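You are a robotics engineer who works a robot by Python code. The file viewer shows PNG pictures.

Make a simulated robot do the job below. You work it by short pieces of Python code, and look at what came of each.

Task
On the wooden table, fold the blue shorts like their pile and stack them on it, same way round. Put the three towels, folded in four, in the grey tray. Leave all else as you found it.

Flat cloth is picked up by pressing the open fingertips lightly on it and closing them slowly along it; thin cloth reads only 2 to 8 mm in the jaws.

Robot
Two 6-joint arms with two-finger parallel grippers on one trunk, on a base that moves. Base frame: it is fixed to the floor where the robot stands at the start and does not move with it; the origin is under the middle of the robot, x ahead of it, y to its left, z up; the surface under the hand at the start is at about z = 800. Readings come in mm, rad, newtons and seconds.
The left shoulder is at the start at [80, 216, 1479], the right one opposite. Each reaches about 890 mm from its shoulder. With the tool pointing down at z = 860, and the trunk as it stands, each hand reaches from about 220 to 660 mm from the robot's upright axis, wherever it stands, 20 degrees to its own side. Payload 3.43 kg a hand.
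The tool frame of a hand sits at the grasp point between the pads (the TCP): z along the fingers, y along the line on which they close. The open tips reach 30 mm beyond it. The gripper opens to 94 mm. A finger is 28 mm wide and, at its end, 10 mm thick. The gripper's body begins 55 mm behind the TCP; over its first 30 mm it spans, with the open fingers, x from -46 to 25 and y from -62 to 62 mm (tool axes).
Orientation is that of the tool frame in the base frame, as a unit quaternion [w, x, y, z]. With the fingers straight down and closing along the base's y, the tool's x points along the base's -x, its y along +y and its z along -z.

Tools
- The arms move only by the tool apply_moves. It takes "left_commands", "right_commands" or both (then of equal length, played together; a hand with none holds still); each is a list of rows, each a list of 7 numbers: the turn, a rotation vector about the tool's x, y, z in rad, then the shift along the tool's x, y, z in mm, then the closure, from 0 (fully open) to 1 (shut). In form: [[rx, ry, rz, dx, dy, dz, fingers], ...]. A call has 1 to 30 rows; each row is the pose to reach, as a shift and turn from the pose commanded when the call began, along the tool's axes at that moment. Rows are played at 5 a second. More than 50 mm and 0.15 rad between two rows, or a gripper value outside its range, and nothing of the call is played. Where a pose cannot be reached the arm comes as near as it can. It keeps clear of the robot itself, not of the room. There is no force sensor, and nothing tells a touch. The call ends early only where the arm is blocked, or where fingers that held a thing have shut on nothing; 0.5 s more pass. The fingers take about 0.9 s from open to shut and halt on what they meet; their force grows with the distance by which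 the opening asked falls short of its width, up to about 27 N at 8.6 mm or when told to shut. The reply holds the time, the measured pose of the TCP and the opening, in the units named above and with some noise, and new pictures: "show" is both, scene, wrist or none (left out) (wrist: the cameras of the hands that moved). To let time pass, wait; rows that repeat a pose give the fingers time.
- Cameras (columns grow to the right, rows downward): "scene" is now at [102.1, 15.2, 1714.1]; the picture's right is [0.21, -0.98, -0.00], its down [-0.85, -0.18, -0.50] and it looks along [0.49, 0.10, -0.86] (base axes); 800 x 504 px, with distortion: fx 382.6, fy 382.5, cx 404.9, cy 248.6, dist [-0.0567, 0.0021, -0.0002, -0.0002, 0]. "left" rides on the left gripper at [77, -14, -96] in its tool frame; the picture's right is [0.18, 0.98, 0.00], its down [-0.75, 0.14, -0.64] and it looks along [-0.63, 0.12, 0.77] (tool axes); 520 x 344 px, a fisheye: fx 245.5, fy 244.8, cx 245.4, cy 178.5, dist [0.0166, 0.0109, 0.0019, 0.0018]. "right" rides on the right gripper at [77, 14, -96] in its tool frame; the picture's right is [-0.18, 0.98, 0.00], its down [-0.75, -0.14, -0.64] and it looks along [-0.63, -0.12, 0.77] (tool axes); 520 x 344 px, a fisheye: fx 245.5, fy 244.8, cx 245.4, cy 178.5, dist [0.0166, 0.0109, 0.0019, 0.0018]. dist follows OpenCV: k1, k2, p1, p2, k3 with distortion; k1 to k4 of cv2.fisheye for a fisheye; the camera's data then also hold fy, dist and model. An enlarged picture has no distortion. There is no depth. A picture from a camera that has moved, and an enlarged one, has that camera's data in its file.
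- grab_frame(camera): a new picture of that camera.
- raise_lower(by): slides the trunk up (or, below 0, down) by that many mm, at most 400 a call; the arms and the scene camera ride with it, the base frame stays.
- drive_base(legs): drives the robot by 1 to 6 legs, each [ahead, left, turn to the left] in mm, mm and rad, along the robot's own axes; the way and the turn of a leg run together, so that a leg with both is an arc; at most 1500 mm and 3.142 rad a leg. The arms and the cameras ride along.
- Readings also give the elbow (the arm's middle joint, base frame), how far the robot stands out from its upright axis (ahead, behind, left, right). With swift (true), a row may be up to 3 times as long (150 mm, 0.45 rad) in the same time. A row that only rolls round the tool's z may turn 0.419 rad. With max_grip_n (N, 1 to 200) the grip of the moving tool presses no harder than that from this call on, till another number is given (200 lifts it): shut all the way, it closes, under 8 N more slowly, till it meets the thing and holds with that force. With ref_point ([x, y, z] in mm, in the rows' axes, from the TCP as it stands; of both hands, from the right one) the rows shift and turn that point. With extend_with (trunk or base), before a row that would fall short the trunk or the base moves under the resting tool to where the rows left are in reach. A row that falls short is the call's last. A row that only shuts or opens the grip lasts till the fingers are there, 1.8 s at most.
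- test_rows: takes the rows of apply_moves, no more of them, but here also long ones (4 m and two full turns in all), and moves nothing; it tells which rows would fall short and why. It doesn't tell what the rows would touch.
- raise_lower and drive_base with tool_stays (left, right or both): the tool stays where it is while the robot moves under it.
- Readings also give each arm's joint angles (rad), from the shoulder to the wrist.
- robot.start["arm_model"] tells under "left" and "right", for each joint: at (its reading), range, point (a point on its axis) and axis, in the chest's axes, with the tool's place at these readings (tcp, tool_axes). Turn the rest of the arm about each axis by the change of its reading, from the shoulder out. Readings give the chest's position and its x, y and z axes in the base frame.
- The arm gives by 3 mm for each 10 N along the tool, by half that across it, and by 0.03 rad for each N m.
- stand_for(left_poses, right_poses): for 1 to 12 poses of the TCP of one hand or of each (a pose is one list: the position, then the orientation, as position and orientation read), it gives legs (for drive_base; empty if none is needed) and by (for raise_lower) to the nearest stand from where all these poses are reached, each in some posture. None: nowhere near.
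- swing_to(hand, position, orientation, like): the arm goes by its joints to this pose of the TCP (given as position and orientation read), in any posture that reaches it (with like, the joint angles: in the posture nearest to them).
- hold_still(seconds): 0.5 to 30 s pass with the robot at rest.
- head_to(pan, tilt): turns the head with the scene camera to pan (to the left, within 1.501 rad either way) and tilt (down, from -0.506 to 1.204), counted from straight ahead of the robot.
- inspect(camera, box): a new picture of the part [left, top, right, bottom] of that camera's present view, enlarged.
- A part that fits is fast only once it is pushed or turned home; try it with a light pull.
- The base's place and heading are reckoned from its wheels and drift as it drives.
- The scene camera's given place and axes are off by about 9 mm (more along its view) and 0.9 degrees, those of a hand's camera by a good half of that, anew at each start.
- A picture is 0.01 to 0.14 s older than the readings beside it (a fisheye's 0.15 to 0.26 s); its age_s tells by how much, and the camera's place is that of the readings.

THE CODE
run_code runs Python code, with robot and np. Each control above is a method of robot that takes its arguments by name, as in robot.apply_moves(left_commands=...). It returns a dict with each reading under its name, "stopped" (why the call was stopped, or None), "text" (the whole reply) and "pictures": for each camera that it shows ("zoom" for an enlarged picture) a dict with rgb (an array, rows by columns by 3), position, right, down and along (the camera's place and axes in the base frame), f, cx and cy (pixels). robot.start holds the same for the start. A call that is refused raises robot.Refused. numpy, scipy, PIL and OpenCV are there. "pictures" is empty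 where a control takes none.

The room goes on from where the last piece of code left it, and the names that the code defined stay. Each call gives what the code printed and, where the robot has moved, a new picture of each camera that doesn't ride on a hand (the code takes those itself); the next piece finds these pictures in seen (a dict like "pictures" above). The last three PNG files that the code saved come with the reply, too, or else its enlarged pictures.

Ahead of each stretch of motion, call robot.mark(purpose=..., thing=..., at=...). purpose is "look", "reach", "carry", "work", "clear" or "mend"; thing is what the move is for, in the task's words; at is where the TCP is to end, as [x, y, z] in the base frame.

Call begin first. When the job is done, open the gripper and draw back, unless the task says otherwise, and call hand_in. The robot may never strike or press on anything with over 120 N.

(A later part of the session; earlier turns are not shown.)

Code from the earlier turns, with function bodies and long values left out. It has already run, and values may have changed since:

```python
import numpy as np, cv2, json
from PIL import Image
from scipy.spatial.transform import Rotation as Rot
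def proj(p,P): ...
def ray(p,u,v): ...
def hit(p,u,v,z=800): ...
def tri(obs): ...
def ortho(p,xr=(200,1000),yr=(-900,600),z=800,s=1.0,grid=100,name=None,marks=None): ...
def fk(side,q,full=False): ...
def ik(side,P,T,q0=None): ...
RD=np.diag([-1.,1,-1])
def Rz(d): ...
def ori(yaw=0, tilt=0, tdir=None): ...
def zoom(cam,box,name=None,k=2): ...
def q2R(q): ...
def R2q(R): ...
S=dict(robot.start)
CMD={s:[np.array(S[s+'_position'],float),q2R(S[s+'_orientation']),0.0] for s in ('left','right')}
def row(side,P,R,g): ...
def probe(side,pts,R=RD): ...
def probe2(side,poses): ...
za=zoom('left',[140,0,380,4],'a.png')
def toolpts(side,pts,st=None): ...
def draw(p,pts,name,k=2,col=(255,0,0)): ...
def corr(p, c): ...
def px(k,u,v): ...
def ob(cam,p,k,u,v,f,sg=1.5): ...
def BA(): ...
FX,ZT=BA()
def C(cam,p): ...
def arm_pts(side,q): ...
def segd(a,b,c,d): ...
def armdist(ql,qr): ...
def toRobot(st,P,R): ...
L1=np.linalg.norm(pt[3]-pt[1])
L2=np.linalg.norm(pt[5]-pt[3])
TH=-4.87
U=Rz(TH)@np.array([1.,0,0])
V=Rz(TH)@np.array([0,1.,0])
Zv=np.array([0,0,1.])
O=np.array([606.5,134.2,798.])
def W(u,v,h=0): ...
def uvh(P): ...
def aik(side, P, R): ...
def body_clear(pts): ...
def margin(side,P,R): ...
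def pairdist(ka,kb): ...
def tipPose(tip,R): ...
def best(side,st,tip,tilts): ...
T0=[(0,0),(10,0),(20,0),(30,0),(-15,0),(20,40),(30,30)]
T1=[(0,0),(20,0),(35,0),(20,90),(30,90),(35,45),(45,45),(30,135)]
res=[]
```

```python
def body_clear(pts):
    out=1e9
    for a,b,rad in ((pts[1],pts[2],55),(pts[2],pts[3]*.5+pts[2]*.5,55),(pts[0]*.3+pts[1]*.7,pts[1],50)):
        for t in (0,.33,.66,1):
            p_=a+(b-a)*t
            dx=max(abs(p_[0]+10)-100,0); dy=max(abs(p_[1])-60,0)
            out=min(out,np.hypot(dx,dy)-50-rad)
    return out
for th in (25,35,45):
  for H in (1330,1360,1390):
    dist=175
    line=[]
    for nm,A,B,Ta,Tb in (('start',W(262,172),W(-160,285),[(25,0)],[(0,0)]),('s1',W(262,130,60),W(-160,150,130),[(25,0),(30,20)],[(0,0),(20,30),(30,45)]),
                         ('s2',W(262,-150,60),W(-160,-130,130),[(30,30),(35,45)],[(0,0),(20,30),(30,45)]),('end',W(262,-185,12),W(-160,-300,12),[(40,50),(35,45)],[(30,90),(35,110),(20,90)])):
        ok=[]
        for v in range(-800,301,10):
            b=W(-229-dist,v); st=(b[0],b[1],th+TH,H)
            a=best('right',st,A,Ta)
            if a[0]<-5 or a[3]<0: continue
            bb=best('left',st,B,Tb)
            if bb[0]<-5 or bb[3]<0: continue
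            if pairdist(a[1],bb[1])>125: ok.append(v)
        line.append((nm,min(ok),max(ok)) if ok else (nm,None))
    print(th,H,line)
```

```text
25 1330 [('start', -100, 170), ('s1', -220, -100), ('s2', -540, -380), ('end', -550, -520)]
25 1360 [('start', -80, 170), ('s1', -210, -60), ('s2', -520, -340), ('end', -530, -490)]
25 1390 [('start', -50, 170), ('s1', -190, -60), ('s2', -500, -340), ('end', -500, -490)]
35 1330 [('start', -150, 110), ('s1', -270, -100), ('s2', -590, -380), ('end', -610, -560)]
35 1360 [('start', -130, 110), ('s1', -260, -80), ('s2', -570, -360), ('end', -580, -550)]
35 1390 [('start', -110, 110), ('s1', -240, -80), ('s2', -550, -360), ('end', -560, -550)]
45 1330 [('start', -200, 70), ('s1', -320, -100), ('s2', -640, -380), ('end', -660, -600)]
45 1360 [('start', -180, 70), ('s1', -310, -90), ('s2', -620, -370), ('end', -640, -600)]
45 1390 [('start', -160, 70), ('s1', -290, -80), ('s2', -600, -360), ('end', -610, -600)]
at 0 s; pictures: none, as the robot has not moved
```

```python
from scipy.interpolate import PchipInterpolator
def G(mm): return float(np.clip(1-mm/94.,0,1))
def upd(r,sync=('left','right')):
    global S
    S=dict(S); S.update({k:v for k,v in r.items() if k!='pictures'})
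    for s in sync:
        CMD[s][0]=np.array(S[s+'_position'],float); CMD[s][1]=q2R(S[s+'_orientation'])
def build(way,step=36,astep=0.11,ns=None,start=None):
    # way: {side:[(P,R,g),...]}; None entries keep the former value
    start=start or CMD
    K=len(next(iter(way.values()))); full={}
    for s,w in way.items():
        cur=list(start[s]); L=[tuple(cur)]
        for e in w:
            if e is not None: cur=[c if x is None else x for c,x in zip(cur,e)]
            L.append((np.array(cur[0],float),cur[1],cur[2]))
        full[s]=L
    n=[]
    for k in range(K):
        m_=1
        for s,L in full.items():
            m_=max(m_,np.linalg.norm(L[k+1][0]-L[k][0])/step,Rot.from_matrix(L[k][1].T@L[k+1][1]).magnitude()/astep,abs(L[k+1][2]-L[k][2])/0.25)
        n.append(max(int(np.ceil(m_-0.05)),ns[k] if ns and ns[k] else 1))
    for it in range(40):
        t=np.r_[0,np.cumsum(n)]; out={}; bad=set()
        for s,L in full.items():
            R0=L[len(L)//2][1]
            Y=np.array([np.r_[p_,Rot.from_matrix(R0.T@R_).as_rotvec()] for p_,R_,g in L])
            f=PchipInterpolator(np.r_[-1,t,t[-1]+1],np.vstack([Y[0],Y,Y[-1]]))
            tt=np.arange(0,t[-1]+1); Z=f(tt); g=np.interp(tt,t,[l[2] for l in L])
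            Rs=[R0@Rot.from_rotvec(z[3:]).as_matrix() for z in Z]
            for i in range(1,len(tt)):
                if np.linalg.norm(Z[i,:3]-Z[i-1,:3])>48.5 or Rot.from_matrix(Rs[i-1].T@Rs[i]).magnitude()>0.145: bad.add(int(np.searchsorted(t,i)-1))
            out[s]=[(Z[i,:3],Rs[i],float(g[i])) for i in range(1,len(tt))]
        if not bad: return out
        for k in bad: n[k]+=1
    raise Exception('no path')
def test(paths):
    N=len(next(iter(paths.values()))); idx=list(range(N)) if N<=30 else [int(round(x)) for x in np.linspace(0,N-1,30)]
    r=robot.test_rows(**{s+'_commands':[row(s,*L[i]) for i in idx] for s,L in paths.items()})
    return r['text']
def okay(t): return 'fall short' not in t or 'fall short: no' in t
def play(paths,sync=True,check=True,quiet=False,**kw):
    if check:
        t=test(paths)
        if not okay(t): raise Exception(t)
    N=len(next(iter(paths.values()))); nch=int(np.ceil(N/30)); b=[int(round(x)) for x in np.linspace(0,N,nch+1)]
    for i0,i1 in zip(b[:-1],b[1:]):
        r=robot.apply_moves(**{s+'_commands':[row(s,*e) for e in L[i0:i1]] for s,L in paths.items()},**kw)
        for s,L in paths.items(): CMD[s]=list(L[i1-1])
        upd(r,())
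        if r['stopped']:
            print('STOPPED',r['text']); upd(r,tuple(paths)); raise Exception('stopped')
    if not quiet:
        for s in paths:
            print(s,'rows',N,'uvh',np.round(uvh(S[s+'_position']),1),'err',np.round(np.array(S[s+'_position'])-CMD[s][0],1),'ang %.3f'%Rot.from_matrix(CMD[s][1].T@q2R(S[s+'_orientation'])).magnitude(),'open',S[s+'_opening'],'t',S['clock'])
    if sync: upd(r,tuple(paths))
    return r
def move(left=None,right=None,step=36,ns=None,astep=0.11,**kw):
    way={s:w for s,w in (('left',left),('right',right)) if w is not None}
    return play(build(way,step=step,ns=ns,astep=astep),**kw)
def T(u,v,h,yaw=0,tilt=0,tdir=0,g=None):
    # pose by the fingertips' middle in table axes
    R=ori(TH+yaw,tilt,TH+tdir)
    return (W(u,v,h)-30*R[:,2],R,g)
def vtest(st,way):
    x,y,hd=S['robot x, y, heading']; Hc=S['chest position'][2]; Rb=Rz(np.degrees(hd))
    cm={}
    for s,w in way.items():
        cm[s]=[]
        for P,R,g in w:
            p_,R_=toRobot(st,P,R); cm[s].append(row(s,Rb@p_+[x,y,Hc],Rb@R_,0))
    return robot.test_rows(**{s+'_commands':c for s,c in cm.items()})['text']
def stand(dist,v,th,H): b=W(-229-dist,v); return (b[0],b[1],th+TH,H)
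st1=stand(175,-85,28,1360)
print(vtest(st1,{'left':[T(-165,280,60),T(-165,280,0),T(-165,250,70),T(-162,170,130,0,20,45)],'right':[T(262,165,60,0,30,0),T(262,165,5,0,30,0),T(262,160,35,0,30,10),T(262,135,60,0,32,25)]}))
for v in (-385,-420,-450,-480):
  st2=stand(175,v,28,1360)
  print(v,vtest(st2,{'left':[T(-162,170+v+85,130,0,20,45),T(-162,-230,80,0,20,70),T(-165,-295,12,0,20,90)],'right':[T(262,max(135+v+85,-170),60,0,32,25),T(262,-175,35,0,32,30),T(262,-180,15,0,32,30)]}))
```

```text
left hand would fall short: row 3 (row 3: joint 5 at its end (1 is at the shoulder); short by 5.0 mm and 0.0 rad; another posture of the arm reaches the last pose; with extend_with the robot looks for a place from which the rows are in reach)
-385 left hand would fall short: row 2, 3 (row 2: joint 5 at its end (1 is at the shoulder); short by 28.0 mm and 0.052 rad; no clear posture reaches the last pose from here; it does with the base -100.0 mm ahead and 0.0 to the left; it does with the tool turned by [-0.227, 0.122, 0.0] rad about the base axes; with extend_with the robot looks for a place from which the rows are in reach)
-420 left hand would fall short: row 3 (row 3: the arm would meet the robot's body; short by 25.0 mm and 0.035 rad; no clear posture reaches the last pose from here; it does with the base -100.0 mm ahead and 0.0 to the left; it does with the tool turned by [-0.227, 0.122, 0.0] rad about the base axes; with extend_with the robot looks for a place from which the rows are in reach)
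-450 every row is in reach
-480 every row is in reach
at 0 s; pictures: scene
```

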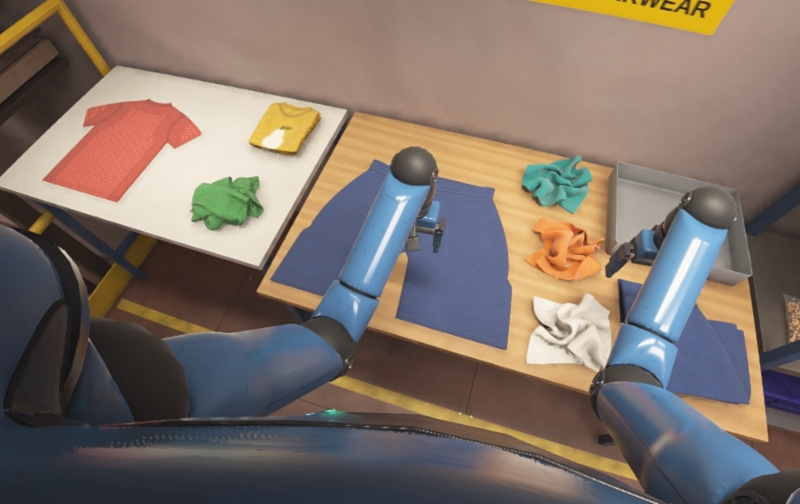

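```python
def okay(t): return 'every row is in reach' in t and 'would fall short' not in t
H1=1370
st1=stand(175,-25,28,H1)
print(vtest(st1,{'left':[T(-165,280,50,0,8,0),T(-165,280,0),T(-165,250,70,0,15,0),T(-162,210,115,0,24,20)],'right':[T(262,165,60,0,20,0),T(262,165,3,0,12,0),T(262,150,35,0,22,10),T(262,120,65,0,32,25)]}))
for v in (-120,-215):
  print(vtest(stand(175,v,28,H1),{'left':[T(-162,210+v+25,115,0,24,20)],'right':[T(262,120,65,0,32,25)]}))
st2=stand(175,-455,28,H1)
print(vtest(st2,{'left':[T(-162,-220,115,0,24,20),T(-163,-250,60,0,22,50),T(-165,-262,12,0,25,90),T(-165,-310,40,0,20,80)],'right':[T(262,-120,65,0,32,25),T(262,-140,35,0,35,35),T(262,-150,15,0,36,45),T(262,-200,45,0,36,45)]}))
print(st1,st2)
```

```text
every row is in reach
every row is in reach
every row is in reach
every row is in reach
(np.float64(201.83610628453405), np.float64(143.58792432000328), 23.13, 1370) (np.float64(165.3311589861641), np.float64(-284.8597257175984), 23.13, 1370)
at 0 s; pictures: scene
```

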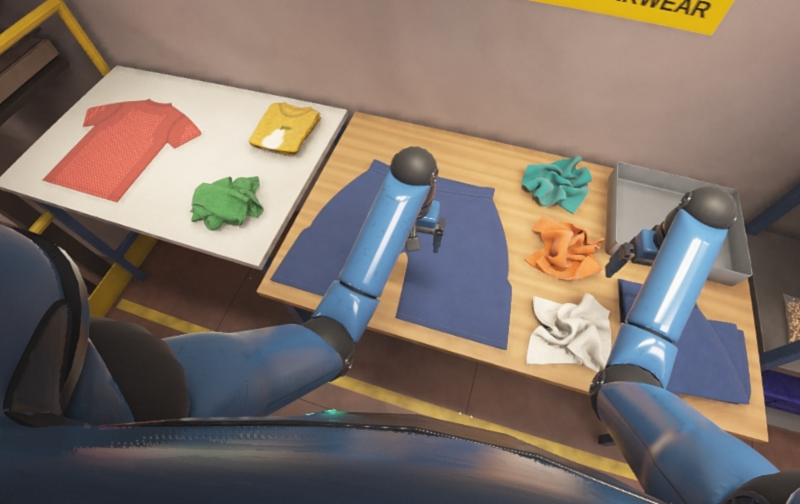

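```python
zl_=C('left',za)
for nm,(u,v) in dict(clipF=(600,275),clipS=(780,150),mid=(690,245),body1=(520,232),body2=(680,180),side=(808,10),front=(350,190)).items():
    print(nm,[np.round(hit(zl_,*px(2,u,v),z_)[:2]) for z_ in (0,100,200,280)])
zs1=zoom('scene',[270,290,340,345],'a.png',1.5); zs2=zoom('scene',[580,415,640,460],'b.png',1.5)
```

```text
clipF [array([199., 201.]), array([220., 191.]), array([242., 182.]), array([259., 174.])]
clipS [array([105., 333.]), array([134., 312.]), array([164., 290.]), array([188., 273.])]
mid [array([167., 276.]), array([192., 260.]), array([216., 243.]), array([235., 230.])]
body1 [array([187., 124.]), array([210., 121.]), array([232., 118.]), array([250., 115.])]
body2 [array([135., 254.]), array([162., 240.]), array([189., 225.]), array([211., 213.])]
side [array([ 37., 325.]), array([ 73., 305.]), array([108., 284.]), array([137., 267.])]
front [array([191., -28.]), array([213., -18.]), array([236.,  -7.]), array([253.,   1.])]
at 0 s; pictures: a.png, b.png
```

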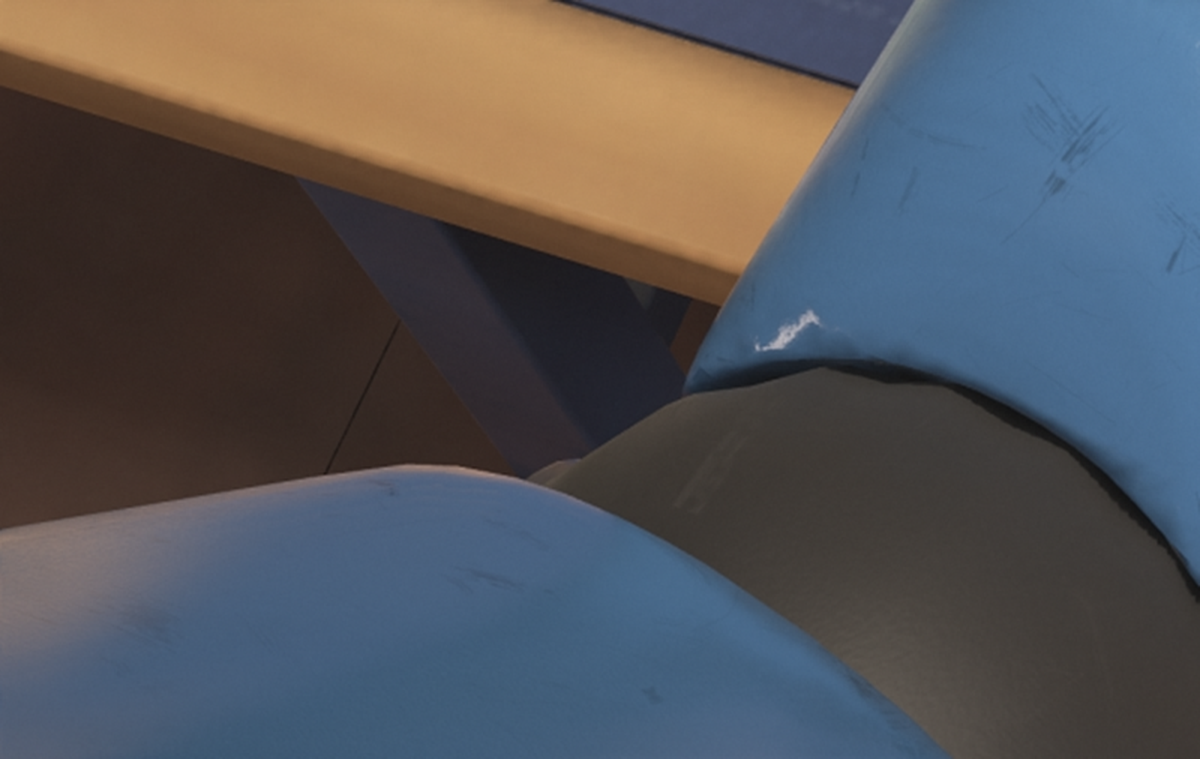

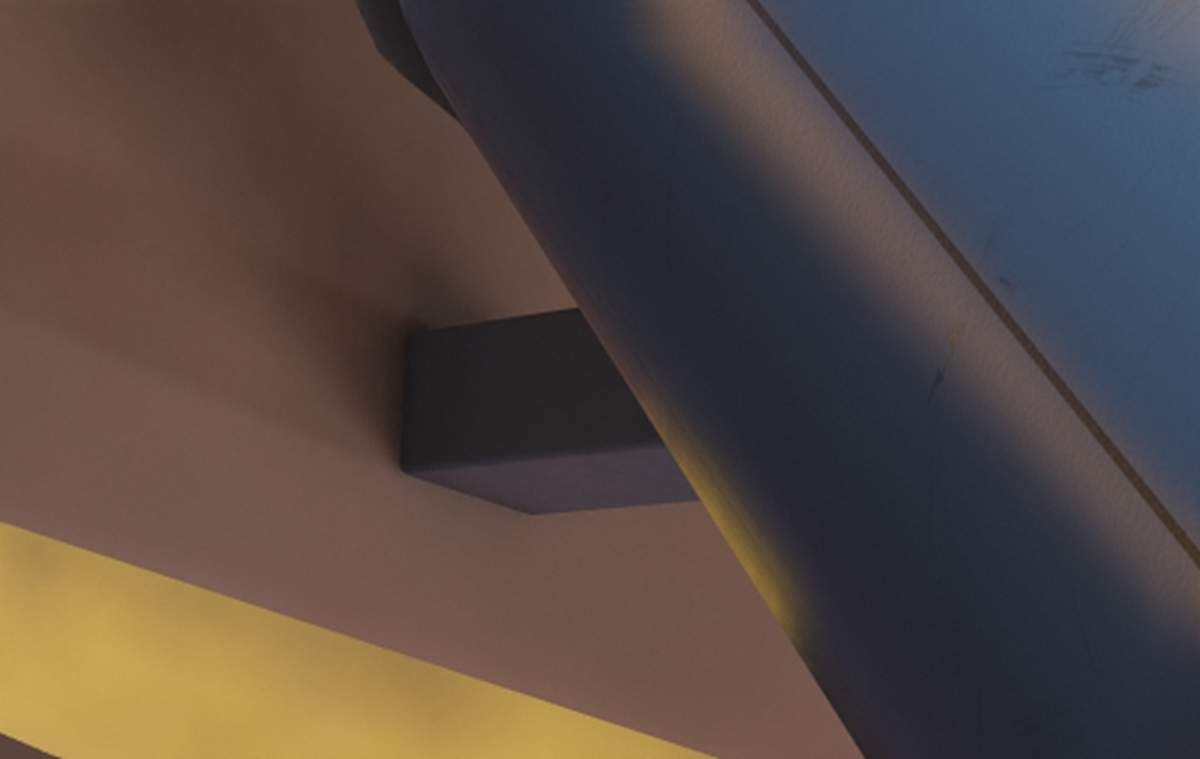

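```python
c2=C('scene',zs2); c1=C('scene',zs1)
for u,v in ((402,470),(405,335),(532,515)): 
    h_=hit(c2,*px(1.5,u,v),0); print(np.round(h_),np.round(uvh(h_)))
for u,v in ((440,222),(595,445),(298,180),(520,475),(625,280)):
    print([np.round(uvh(hit(c1,*px(1.5,u,v),z_))[:2]) for z_ in (750,700,650,600,550,500,450)])
base=np.array([[255,0],[250,120],[242,185],[216,245],[164,295],[100,295]])
for v in (-25,-60):
    st=stand(175,v,28,H1); print([np.round(uvh(Rz(st[2])@np.r_[b,0]+[st[0],st[1],0])[:2]) for b in base])
```

```text
[ 335. -728.    0.] [-198. -883. -798.]
[ 367. -730.    0.] [-165. -882. -798.]
[ 331. -761.    0.] [-198. -915. -798.]
[array([-222.,  247.]), array([-208.,  268.]), array([-193.,  289.]), array([-179.,  310.]), array([-165.,  332.]), array([-151.,  353.]), array([-137.,  374.])]
[array([-255.,  198.]), array([-242.,  217.]), array([-230.,  235.]), array([-218.,  254.]), array([-205.,  272.]), array([-193.,  291.]), array([-180.,  310.])]
[array([-222.,  278.]), array([-208.,  301.]), array([-194.,  323.]), array([-180.,  346.]), array([-165.,  369.]), array([-151.,  392.]), array([-137.,  414.])]
[array([-265.,  209.]), array([-253.,  229.]), array([-241.,  248.]), array([-229.,  267.]), array([-217.,  286.]), array([-205.,  305.]), array([-193.,  325.])]
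[array([-222.,  207.]), array([-208.,  226.]), array([-194.,  245.]), array([-180.,  264.]), array([-166.,  283.]), array([-151.,  302.]), array([-137.,  321.])]
[array([-179.,   95.]), array([-240.,  198.]), array([-277.,  252.]), array([-328.,  293.]), array([-398.,  312.]), array([-454.,  282.])]
[array([-179.,   60.]), array([-240.,  163.]), array([-277.,  217.]), array([-328.,  258.]), array([-398.,  277.]), array([-454.,  247.])]
at 0 s; pictures: none, as the robot has not moved
```

```python
def leg_to(x,y,hd):
    x0,y0,h0=S['robot x, y, heading']; d=Rz(-np.degrees(h0))@np.array([x-x0,y-y0,0]); a=np.radians(hd)-h0
    if abs(a)>1e-3:
        Vm=np.array([[np.sin(a),-(1-np.cos(a))],[1-np.cos(a),np.sin(a)]])/a; t=np.linalg.solve(Vm,d[:2])
    else: t=d[:2]
    return [float(t[0]),float(t[1]),float(a)]
def show(r): print({k:r[k] for k in ('stopped','clock','robot x, y, heading','chest position','left_position','right_position','left_opening','right_opening')})
def L3(P): return [float(round(x,1)) for x in P]
robot.mark(purpose='reach',thing='blue shorts',at=L3(T(-165,280,0)[0]))
lg=leg_to(*st1[:3]); print(lg)
r=robot.drive_base(legs=[lg]); upd(r); show(r)
r=robot.raise_lower(by=H1-S['chest position'][2]); upd(r); show(r)
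r=robot.head_to(pan=-0.35,tilt=1.1); upd(r)
ps=r['pictures']['scene']
ortho(C('scene',ps),xr=(300,1150),yr=(-900,550),z=801,grid=50,name='a.png',marks=list(FX.values()))
```

```text
[227.39558951468715, 102.45848060927523, 0.4016946559862884]
{'stopped': None, 'clock': 3.0, 'robot x, y, heading': [200.3, 151.2, 0.411], 'chest position': [201.6, 147.4, 1479.2], 'left_position': [637.6, 442.4, 1039.3], 'right_position': [835.1, 21.4, 1046.3], 'left_opening': 94.1, 'right_opening': 94.1}
{'stopped': None, 'clock': 4.8, 'robot x, y, heading': [200.6, 151.5, 0.411], 'chest position': [202.5, 149.1, 1370.0], 'left_position': [638.6, 443.9, 930.6], 'right_position': [836.1, 22.5, 937.8], 'left_opening': 94.1, 'right_opening': 94.1}
at 6 s; pictures: scene, a.png
```

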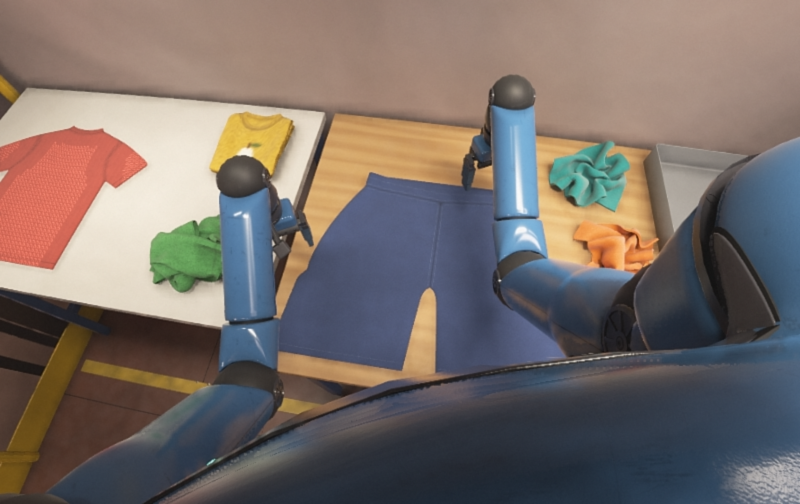

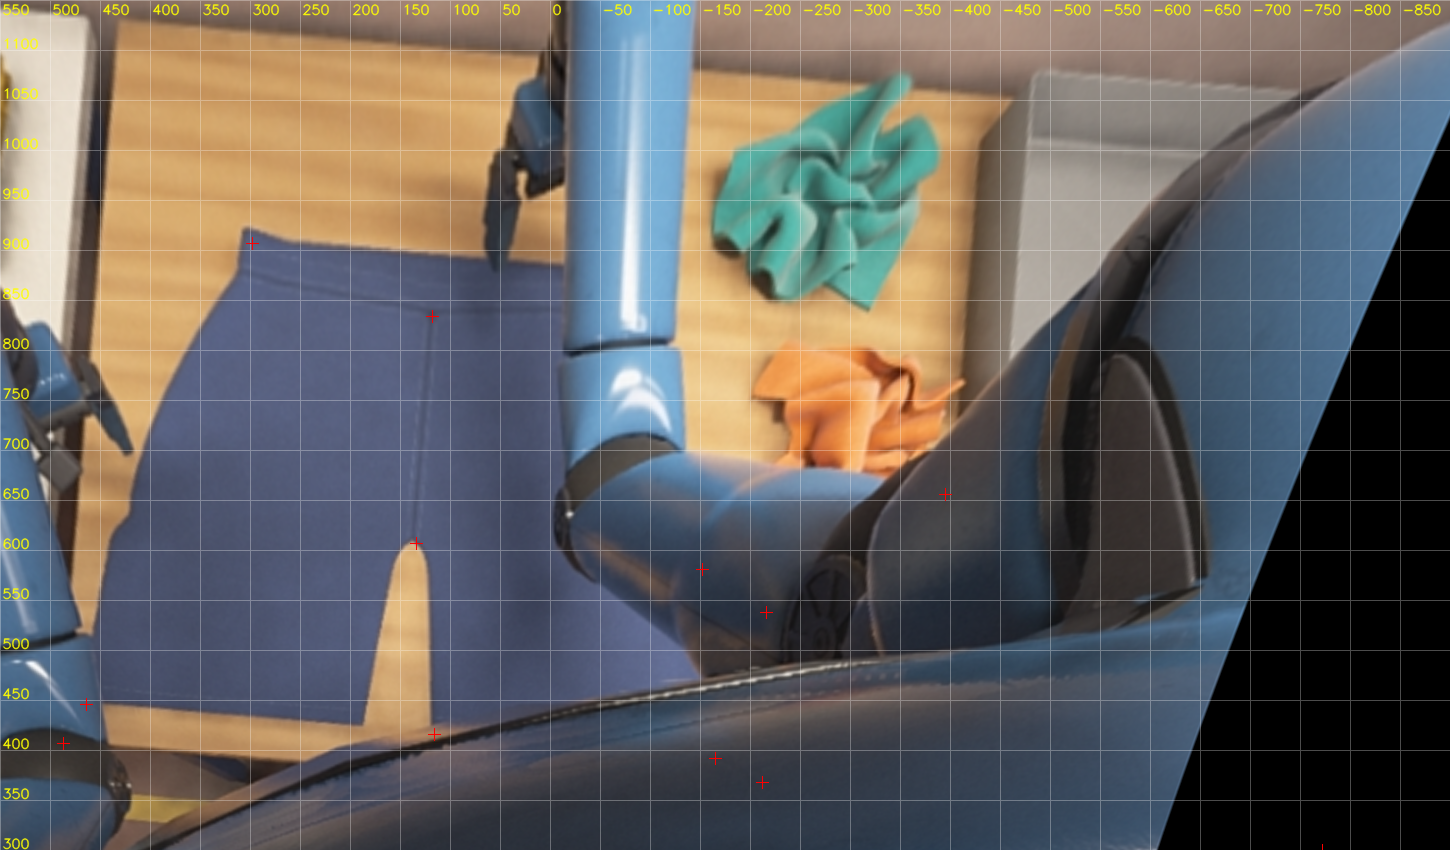

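```python
robot.mark(purpose='reach',thing='blue shorts',at=L3(T(-165,280,0)[0]))
r=move(left=[T(-165,280,40,0,4,0,G(50))],right=[T(262,170,45,0,16,0,G(52))])
def hand(side,box=(60,60,460,200),name=None,k=2):
    z=C(side,zoom(side,box))
    if name: 
        Image.fromarray(z['rgb']).resize((int(520*k),int(520*k)),Image.LANCZOS).save(name)
    return z
def orthoT(p,ur,vr,h=2,s=2,grid=50,name=None,marks=None):
    us=np.arange(ur[1],ur[0],-1/s); vs=np.arange(vr[1],vr[0],-1/s)
    A,B=np.meshgrid(us,vs,indexing='ij')
    P=O+A[...,None]*U+B[...,None]*V+h*Zv
    uv=proj(p,P).astype(np.float32)
    im=cv2.remap(np.ascontiguousarray(p['rgb']),uv[...,0],uv[...,1],cv2.INTER_CUBIC)
    if grid:
        ov=im.copy()
        gu=range(int(np.ceil(ur[0]/grid)*grid),int(ur[1])+1,grid); gv=range(int(np.ceil(vr[0]/grid)*grid),int(vr[1])+1,grid)
        for x in gu: r_=int(round((ur[1]-x)*s)); cv2.line(ov,(0,r_),(im.shape[1],r_),(255,255,255),1)
        for y in gv: c=int(round((vr[1]-y)*s)); cv2.line(ov,(c,0),(c,im.shape[0]),(255,255,255),1)
        im=cv2.addWeighted(im,0.7,ov,0.3,0)
        for x in gu: r_=int(round((ur[1]-x)*s)); cv2.putText(im,str(x),(2,r_-2),0,0.45,(255,255,0),1,cv2.LINE_AA)
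        for y in gv: c=int(round((vr[1]-y)*s)); cv2.putText(im,str(y),(c+2,14),0,0.45,(255,255,0),1,cv2.LINE_AA)
    for m in (marks or []):
        cv2.drawMarker(im,(int(round((vr[1]-m[1])*s)),int(round((ur[1]-m[0])*s))),(255,0,0),cv2.MARKER_CROSS,12,1)
    if name: Image.fromarray(im).save(name)
    return im
hl=hand('left',name='a.png'); hr=hand('right',name='b.png')
im=np.hstack([orthoT(hl,(-260,-60),(170,370),s=3,grid=20),orthoT(hr,(150,350),(70,270),h=4,s=3,grid=20)])
Image.fromarray(im).save('c.png')
```

```text
left rows 9 uvh [-166.9  280.1   69.1] err [ 0.2  0.1 -0.8] ang 0.004 open 50.2 t 9.1
right rows 9 uvh [253.7 169.5  73.4] err [-0.  -0.5 -0.4] ang 0.006 open 52.1 t 9.1
at 9 s; pictures: scene, a.png, b.png, c.png
```

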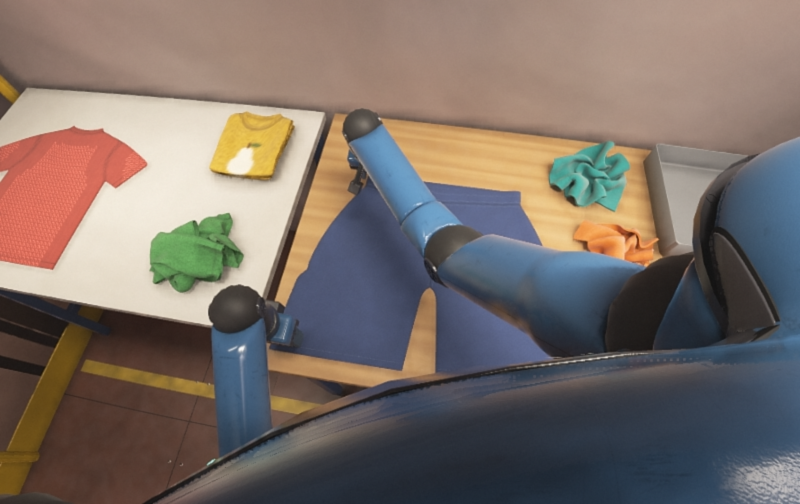

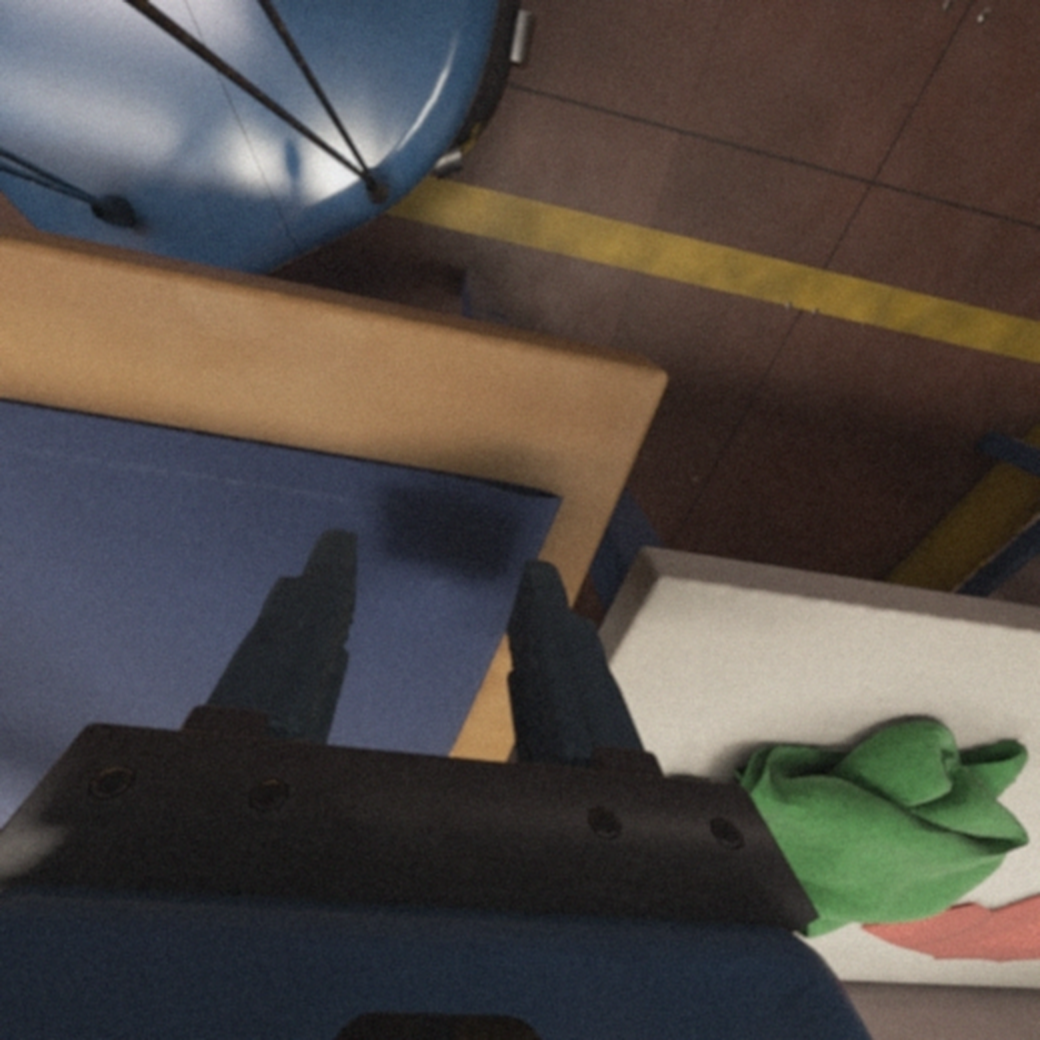

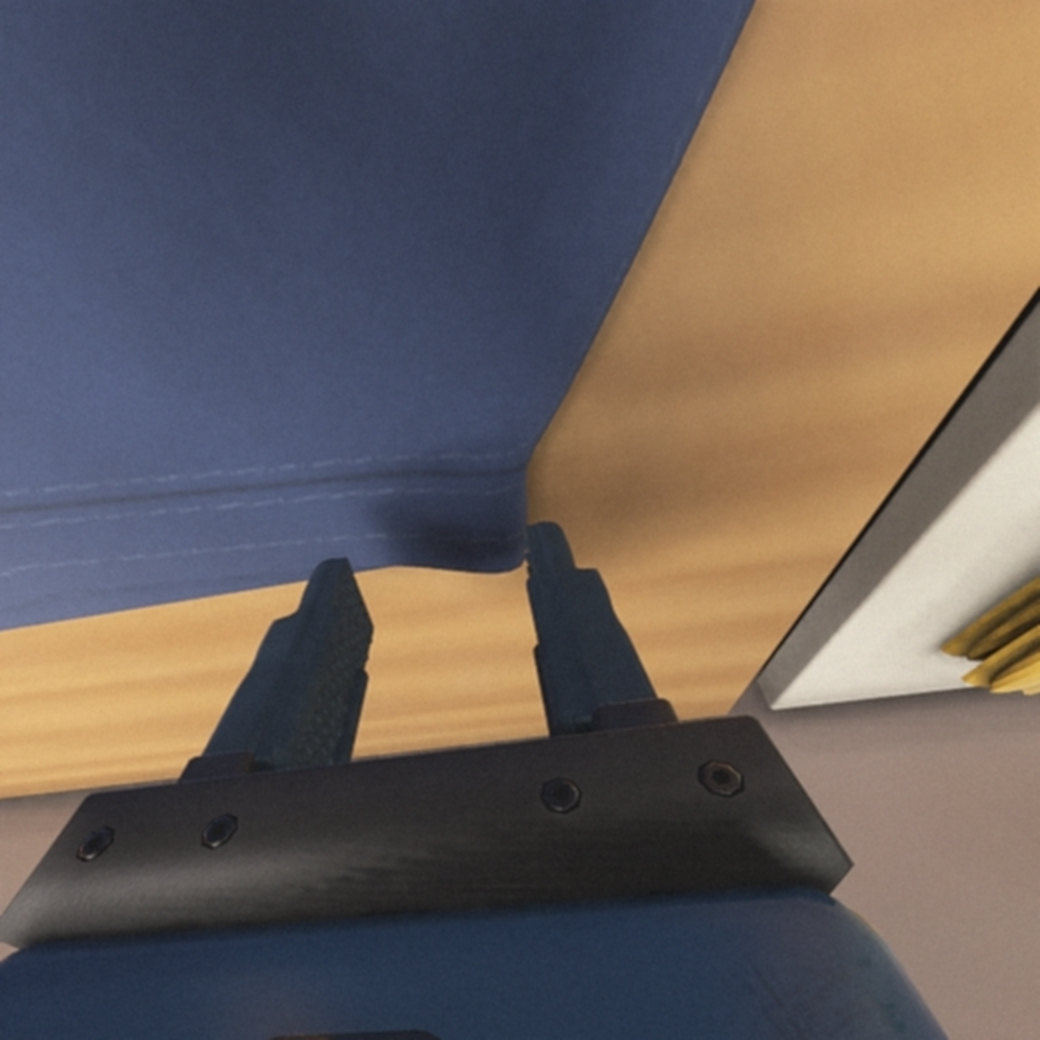

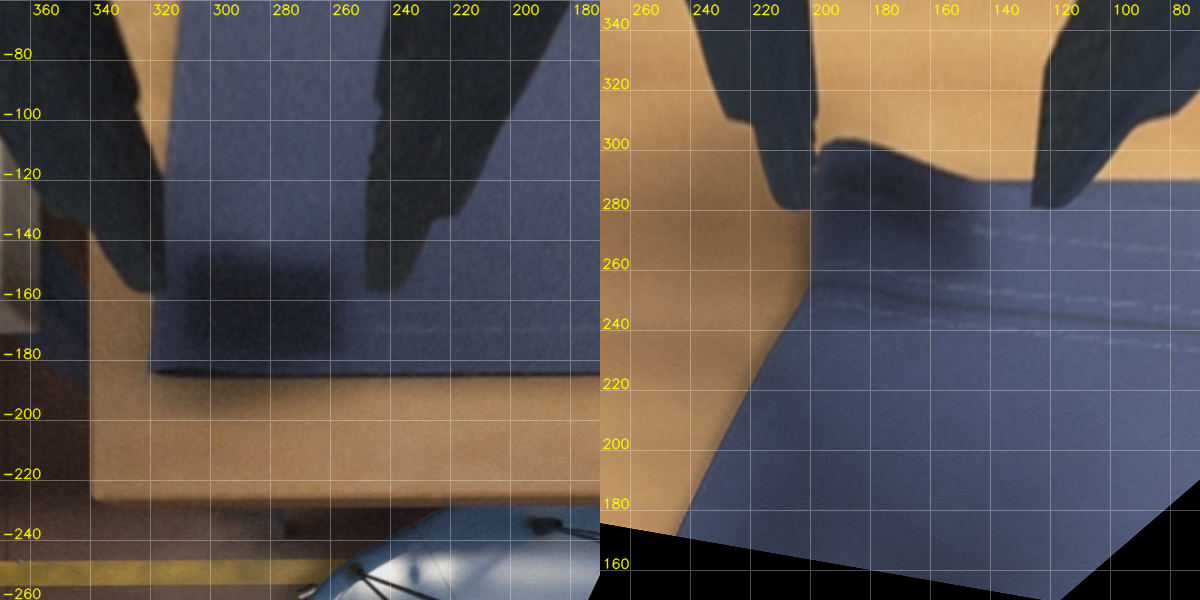

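```python
r=move(left=[T(-163,286,14,0,0,0),T(-163,286,1,0,0,0)],right=[T(267,176,18,0,13,0),T(267,176,4,0,12,0)],ns=[2,3],sync=False)
def avgpos(n=6):
    out={s:[] for s in ('left','right')}
    for i in range(n):
        r=robot.grab_frame(camera='left')
        if 'left_position' not in r: return None
        for s in out: out[s].append(r[s+'_position'])
    return {s:np.mean(v,0) for s,v in out.items()}
a=avgpos(); print(a and {s:np.round(a[s]-CMD[s][0],2) for s in a})
hl=hand('left',(150,80,370,240),name='a.png'); hr=hand('right',(150,80,370,240),name='b.png')
```

```text
left rows 5 uvh [-163.5  286.2   33.7] err [-0.5  0.2  2.7] ang 0.005 open 50.0 t 10.5
right rows 5 uvh [260.4 176.2  36.5] err [-0.4  0.3  3.2] ang 0.008 open 52.1 t 10.5
None
at 10 s; pictures: scene, a.png, b.png
```

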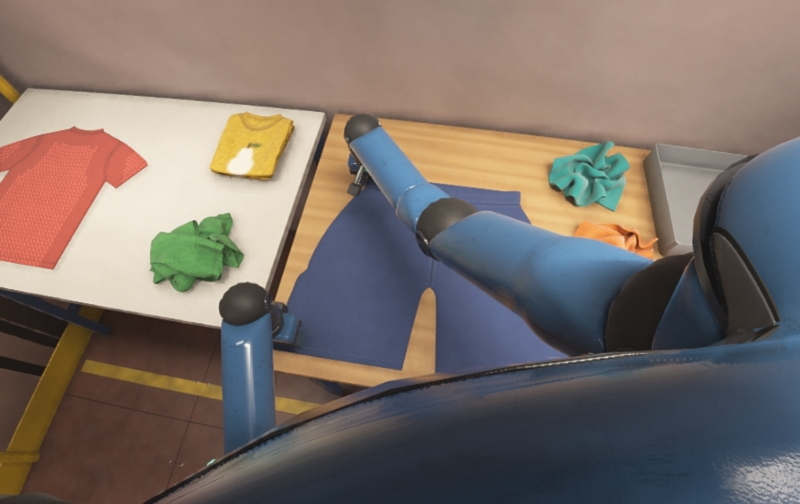

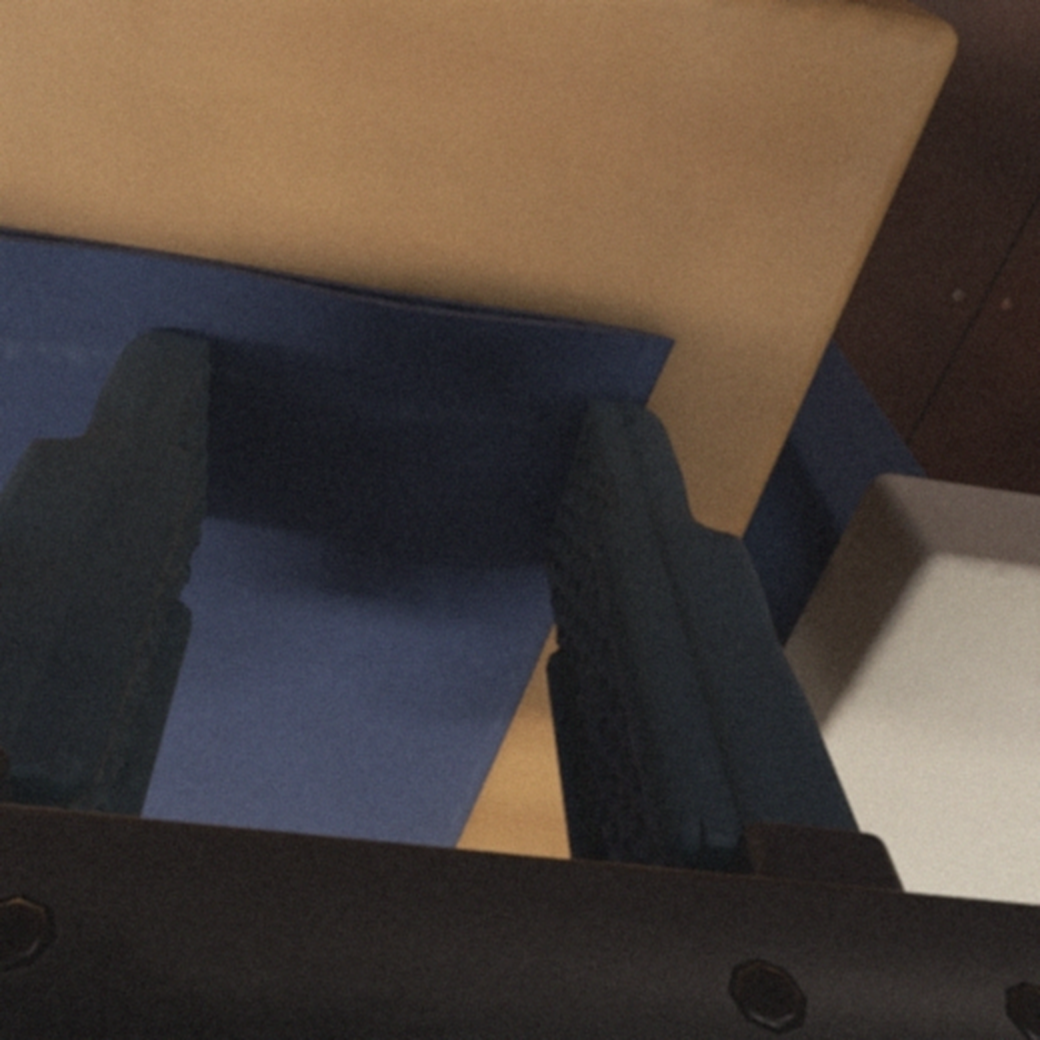

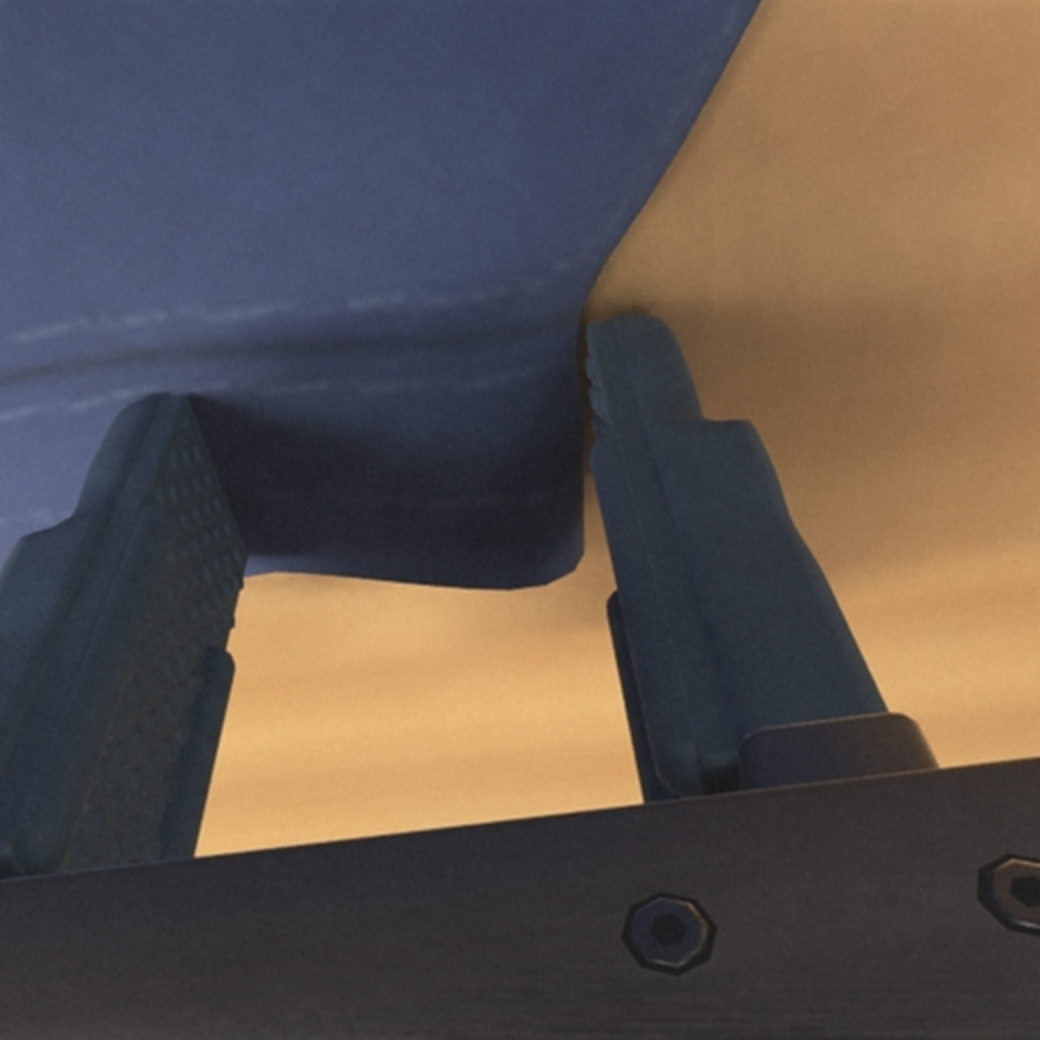

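```python
def pinch_path(side,o0,shift,dz=0,n=7):
    P,R,g=CMD[side]; L=[]
    for i in range(1,n+1):
        o=o0*(1-i/n); f=np.clip((i-1)/n,0,1)
        L.append((P+np.asarray(shift)*f+Zv*dz*min(1,i/1.0),R,G(o) if i<n else 1.0))
    L.append((P+np.asarray(shift)+Zv*dz,R,1.0))
    return L
robot.mark(purpose='reach',thing='blue shorts',at=L3(CMD['left'][0]-V*20))
r=play({'left':pinch_path('left',50,-V*20,1.0),'right':pinch_path('right',52,-V*20,1.3)},sync=False)
hl=hand('left',(150,80,370,240),name='a.png'); hr=hand('right',(150,80,370,240),name='b.png')
```

```text
left rows 8 uvh [-162.4  266.8   34.5] err [0.6 0.7 2.5] ang 0.009 open 4.0 t 12.5
right rows 8 uvh [260.  157.2  36.8] err [-0.7  1.3  2.2] ang 0.011 open 9.2 t 12.5
at 13 s; pictures: scene, a.png, b.png
```

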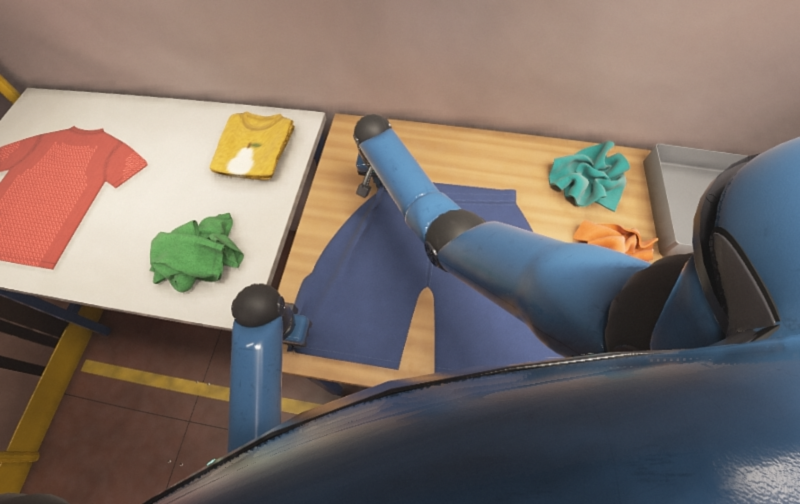

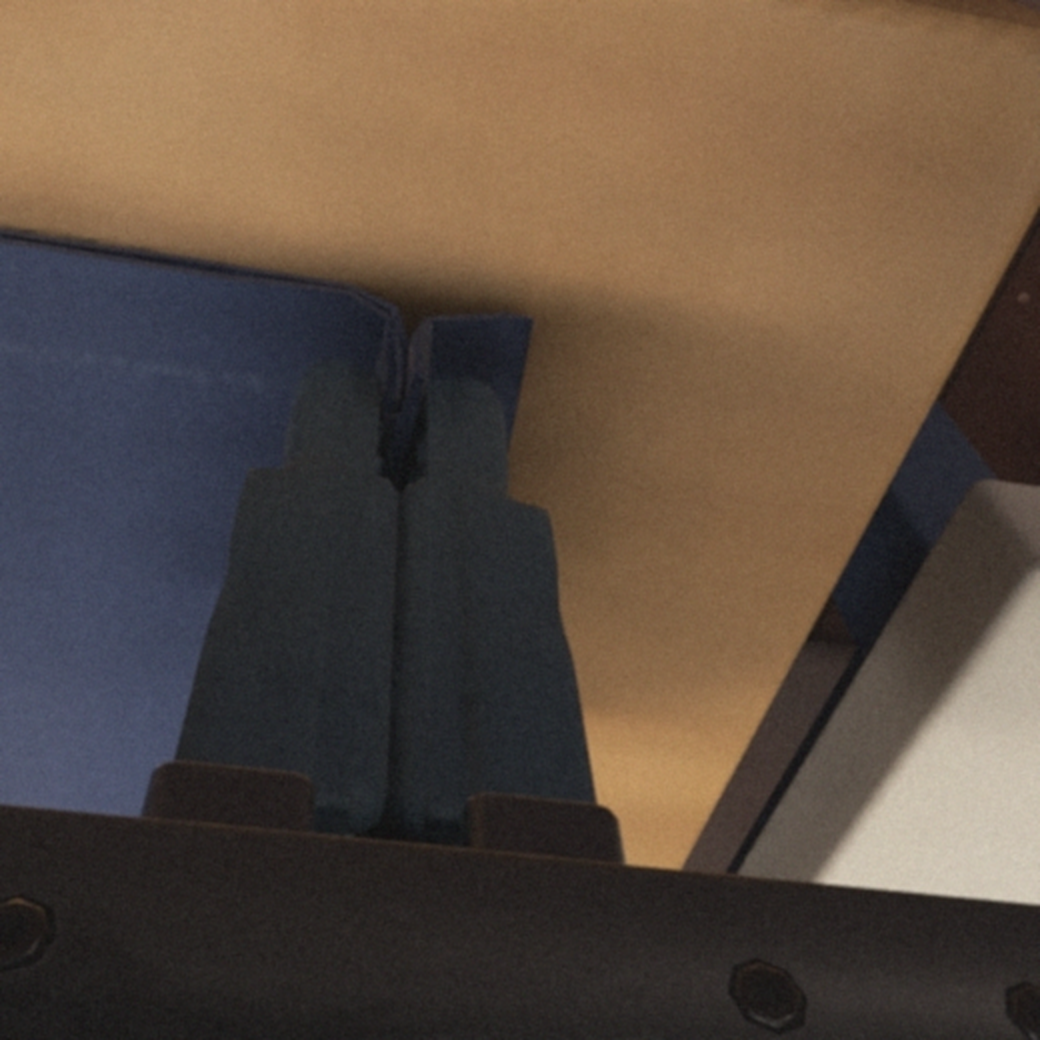

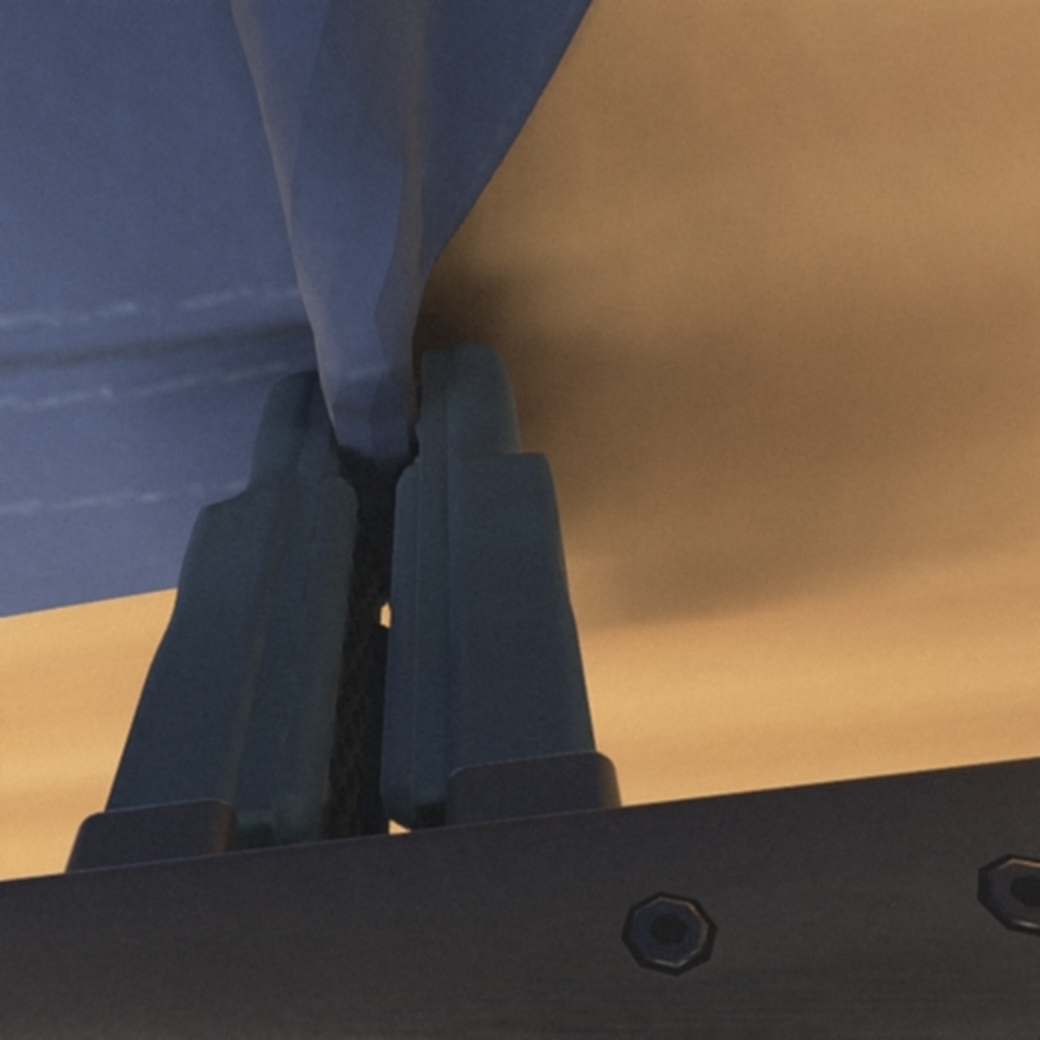

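```python
robot.mark(purpose='work',thing='blue shorts',at=L3(T(-165,-262,12,0,25,90)[0]))
r=move(left=[T(-163,255,55,0,14,0),T(-161,210,115,0,24,20)],right=[T(267,148,35,0,22,10),T(266,122,65,0,32,25)],step=25)
hl=hand('left',name='a.png'); hr=hand('right',name='b.png')
```

```text
left rows 7 uvh [-172.6  205.5  142.8] err [-0.1 -0.3  0.4] ang 0.008 open 4.0 t 14.4
right rows 7 uvh [250.9 114.9  90.5] err [-0.8 -0.3  0.1] ang 0.007 open 9.2 t 14.4
at 15 s; pictures: scene, a.png, b.png
```

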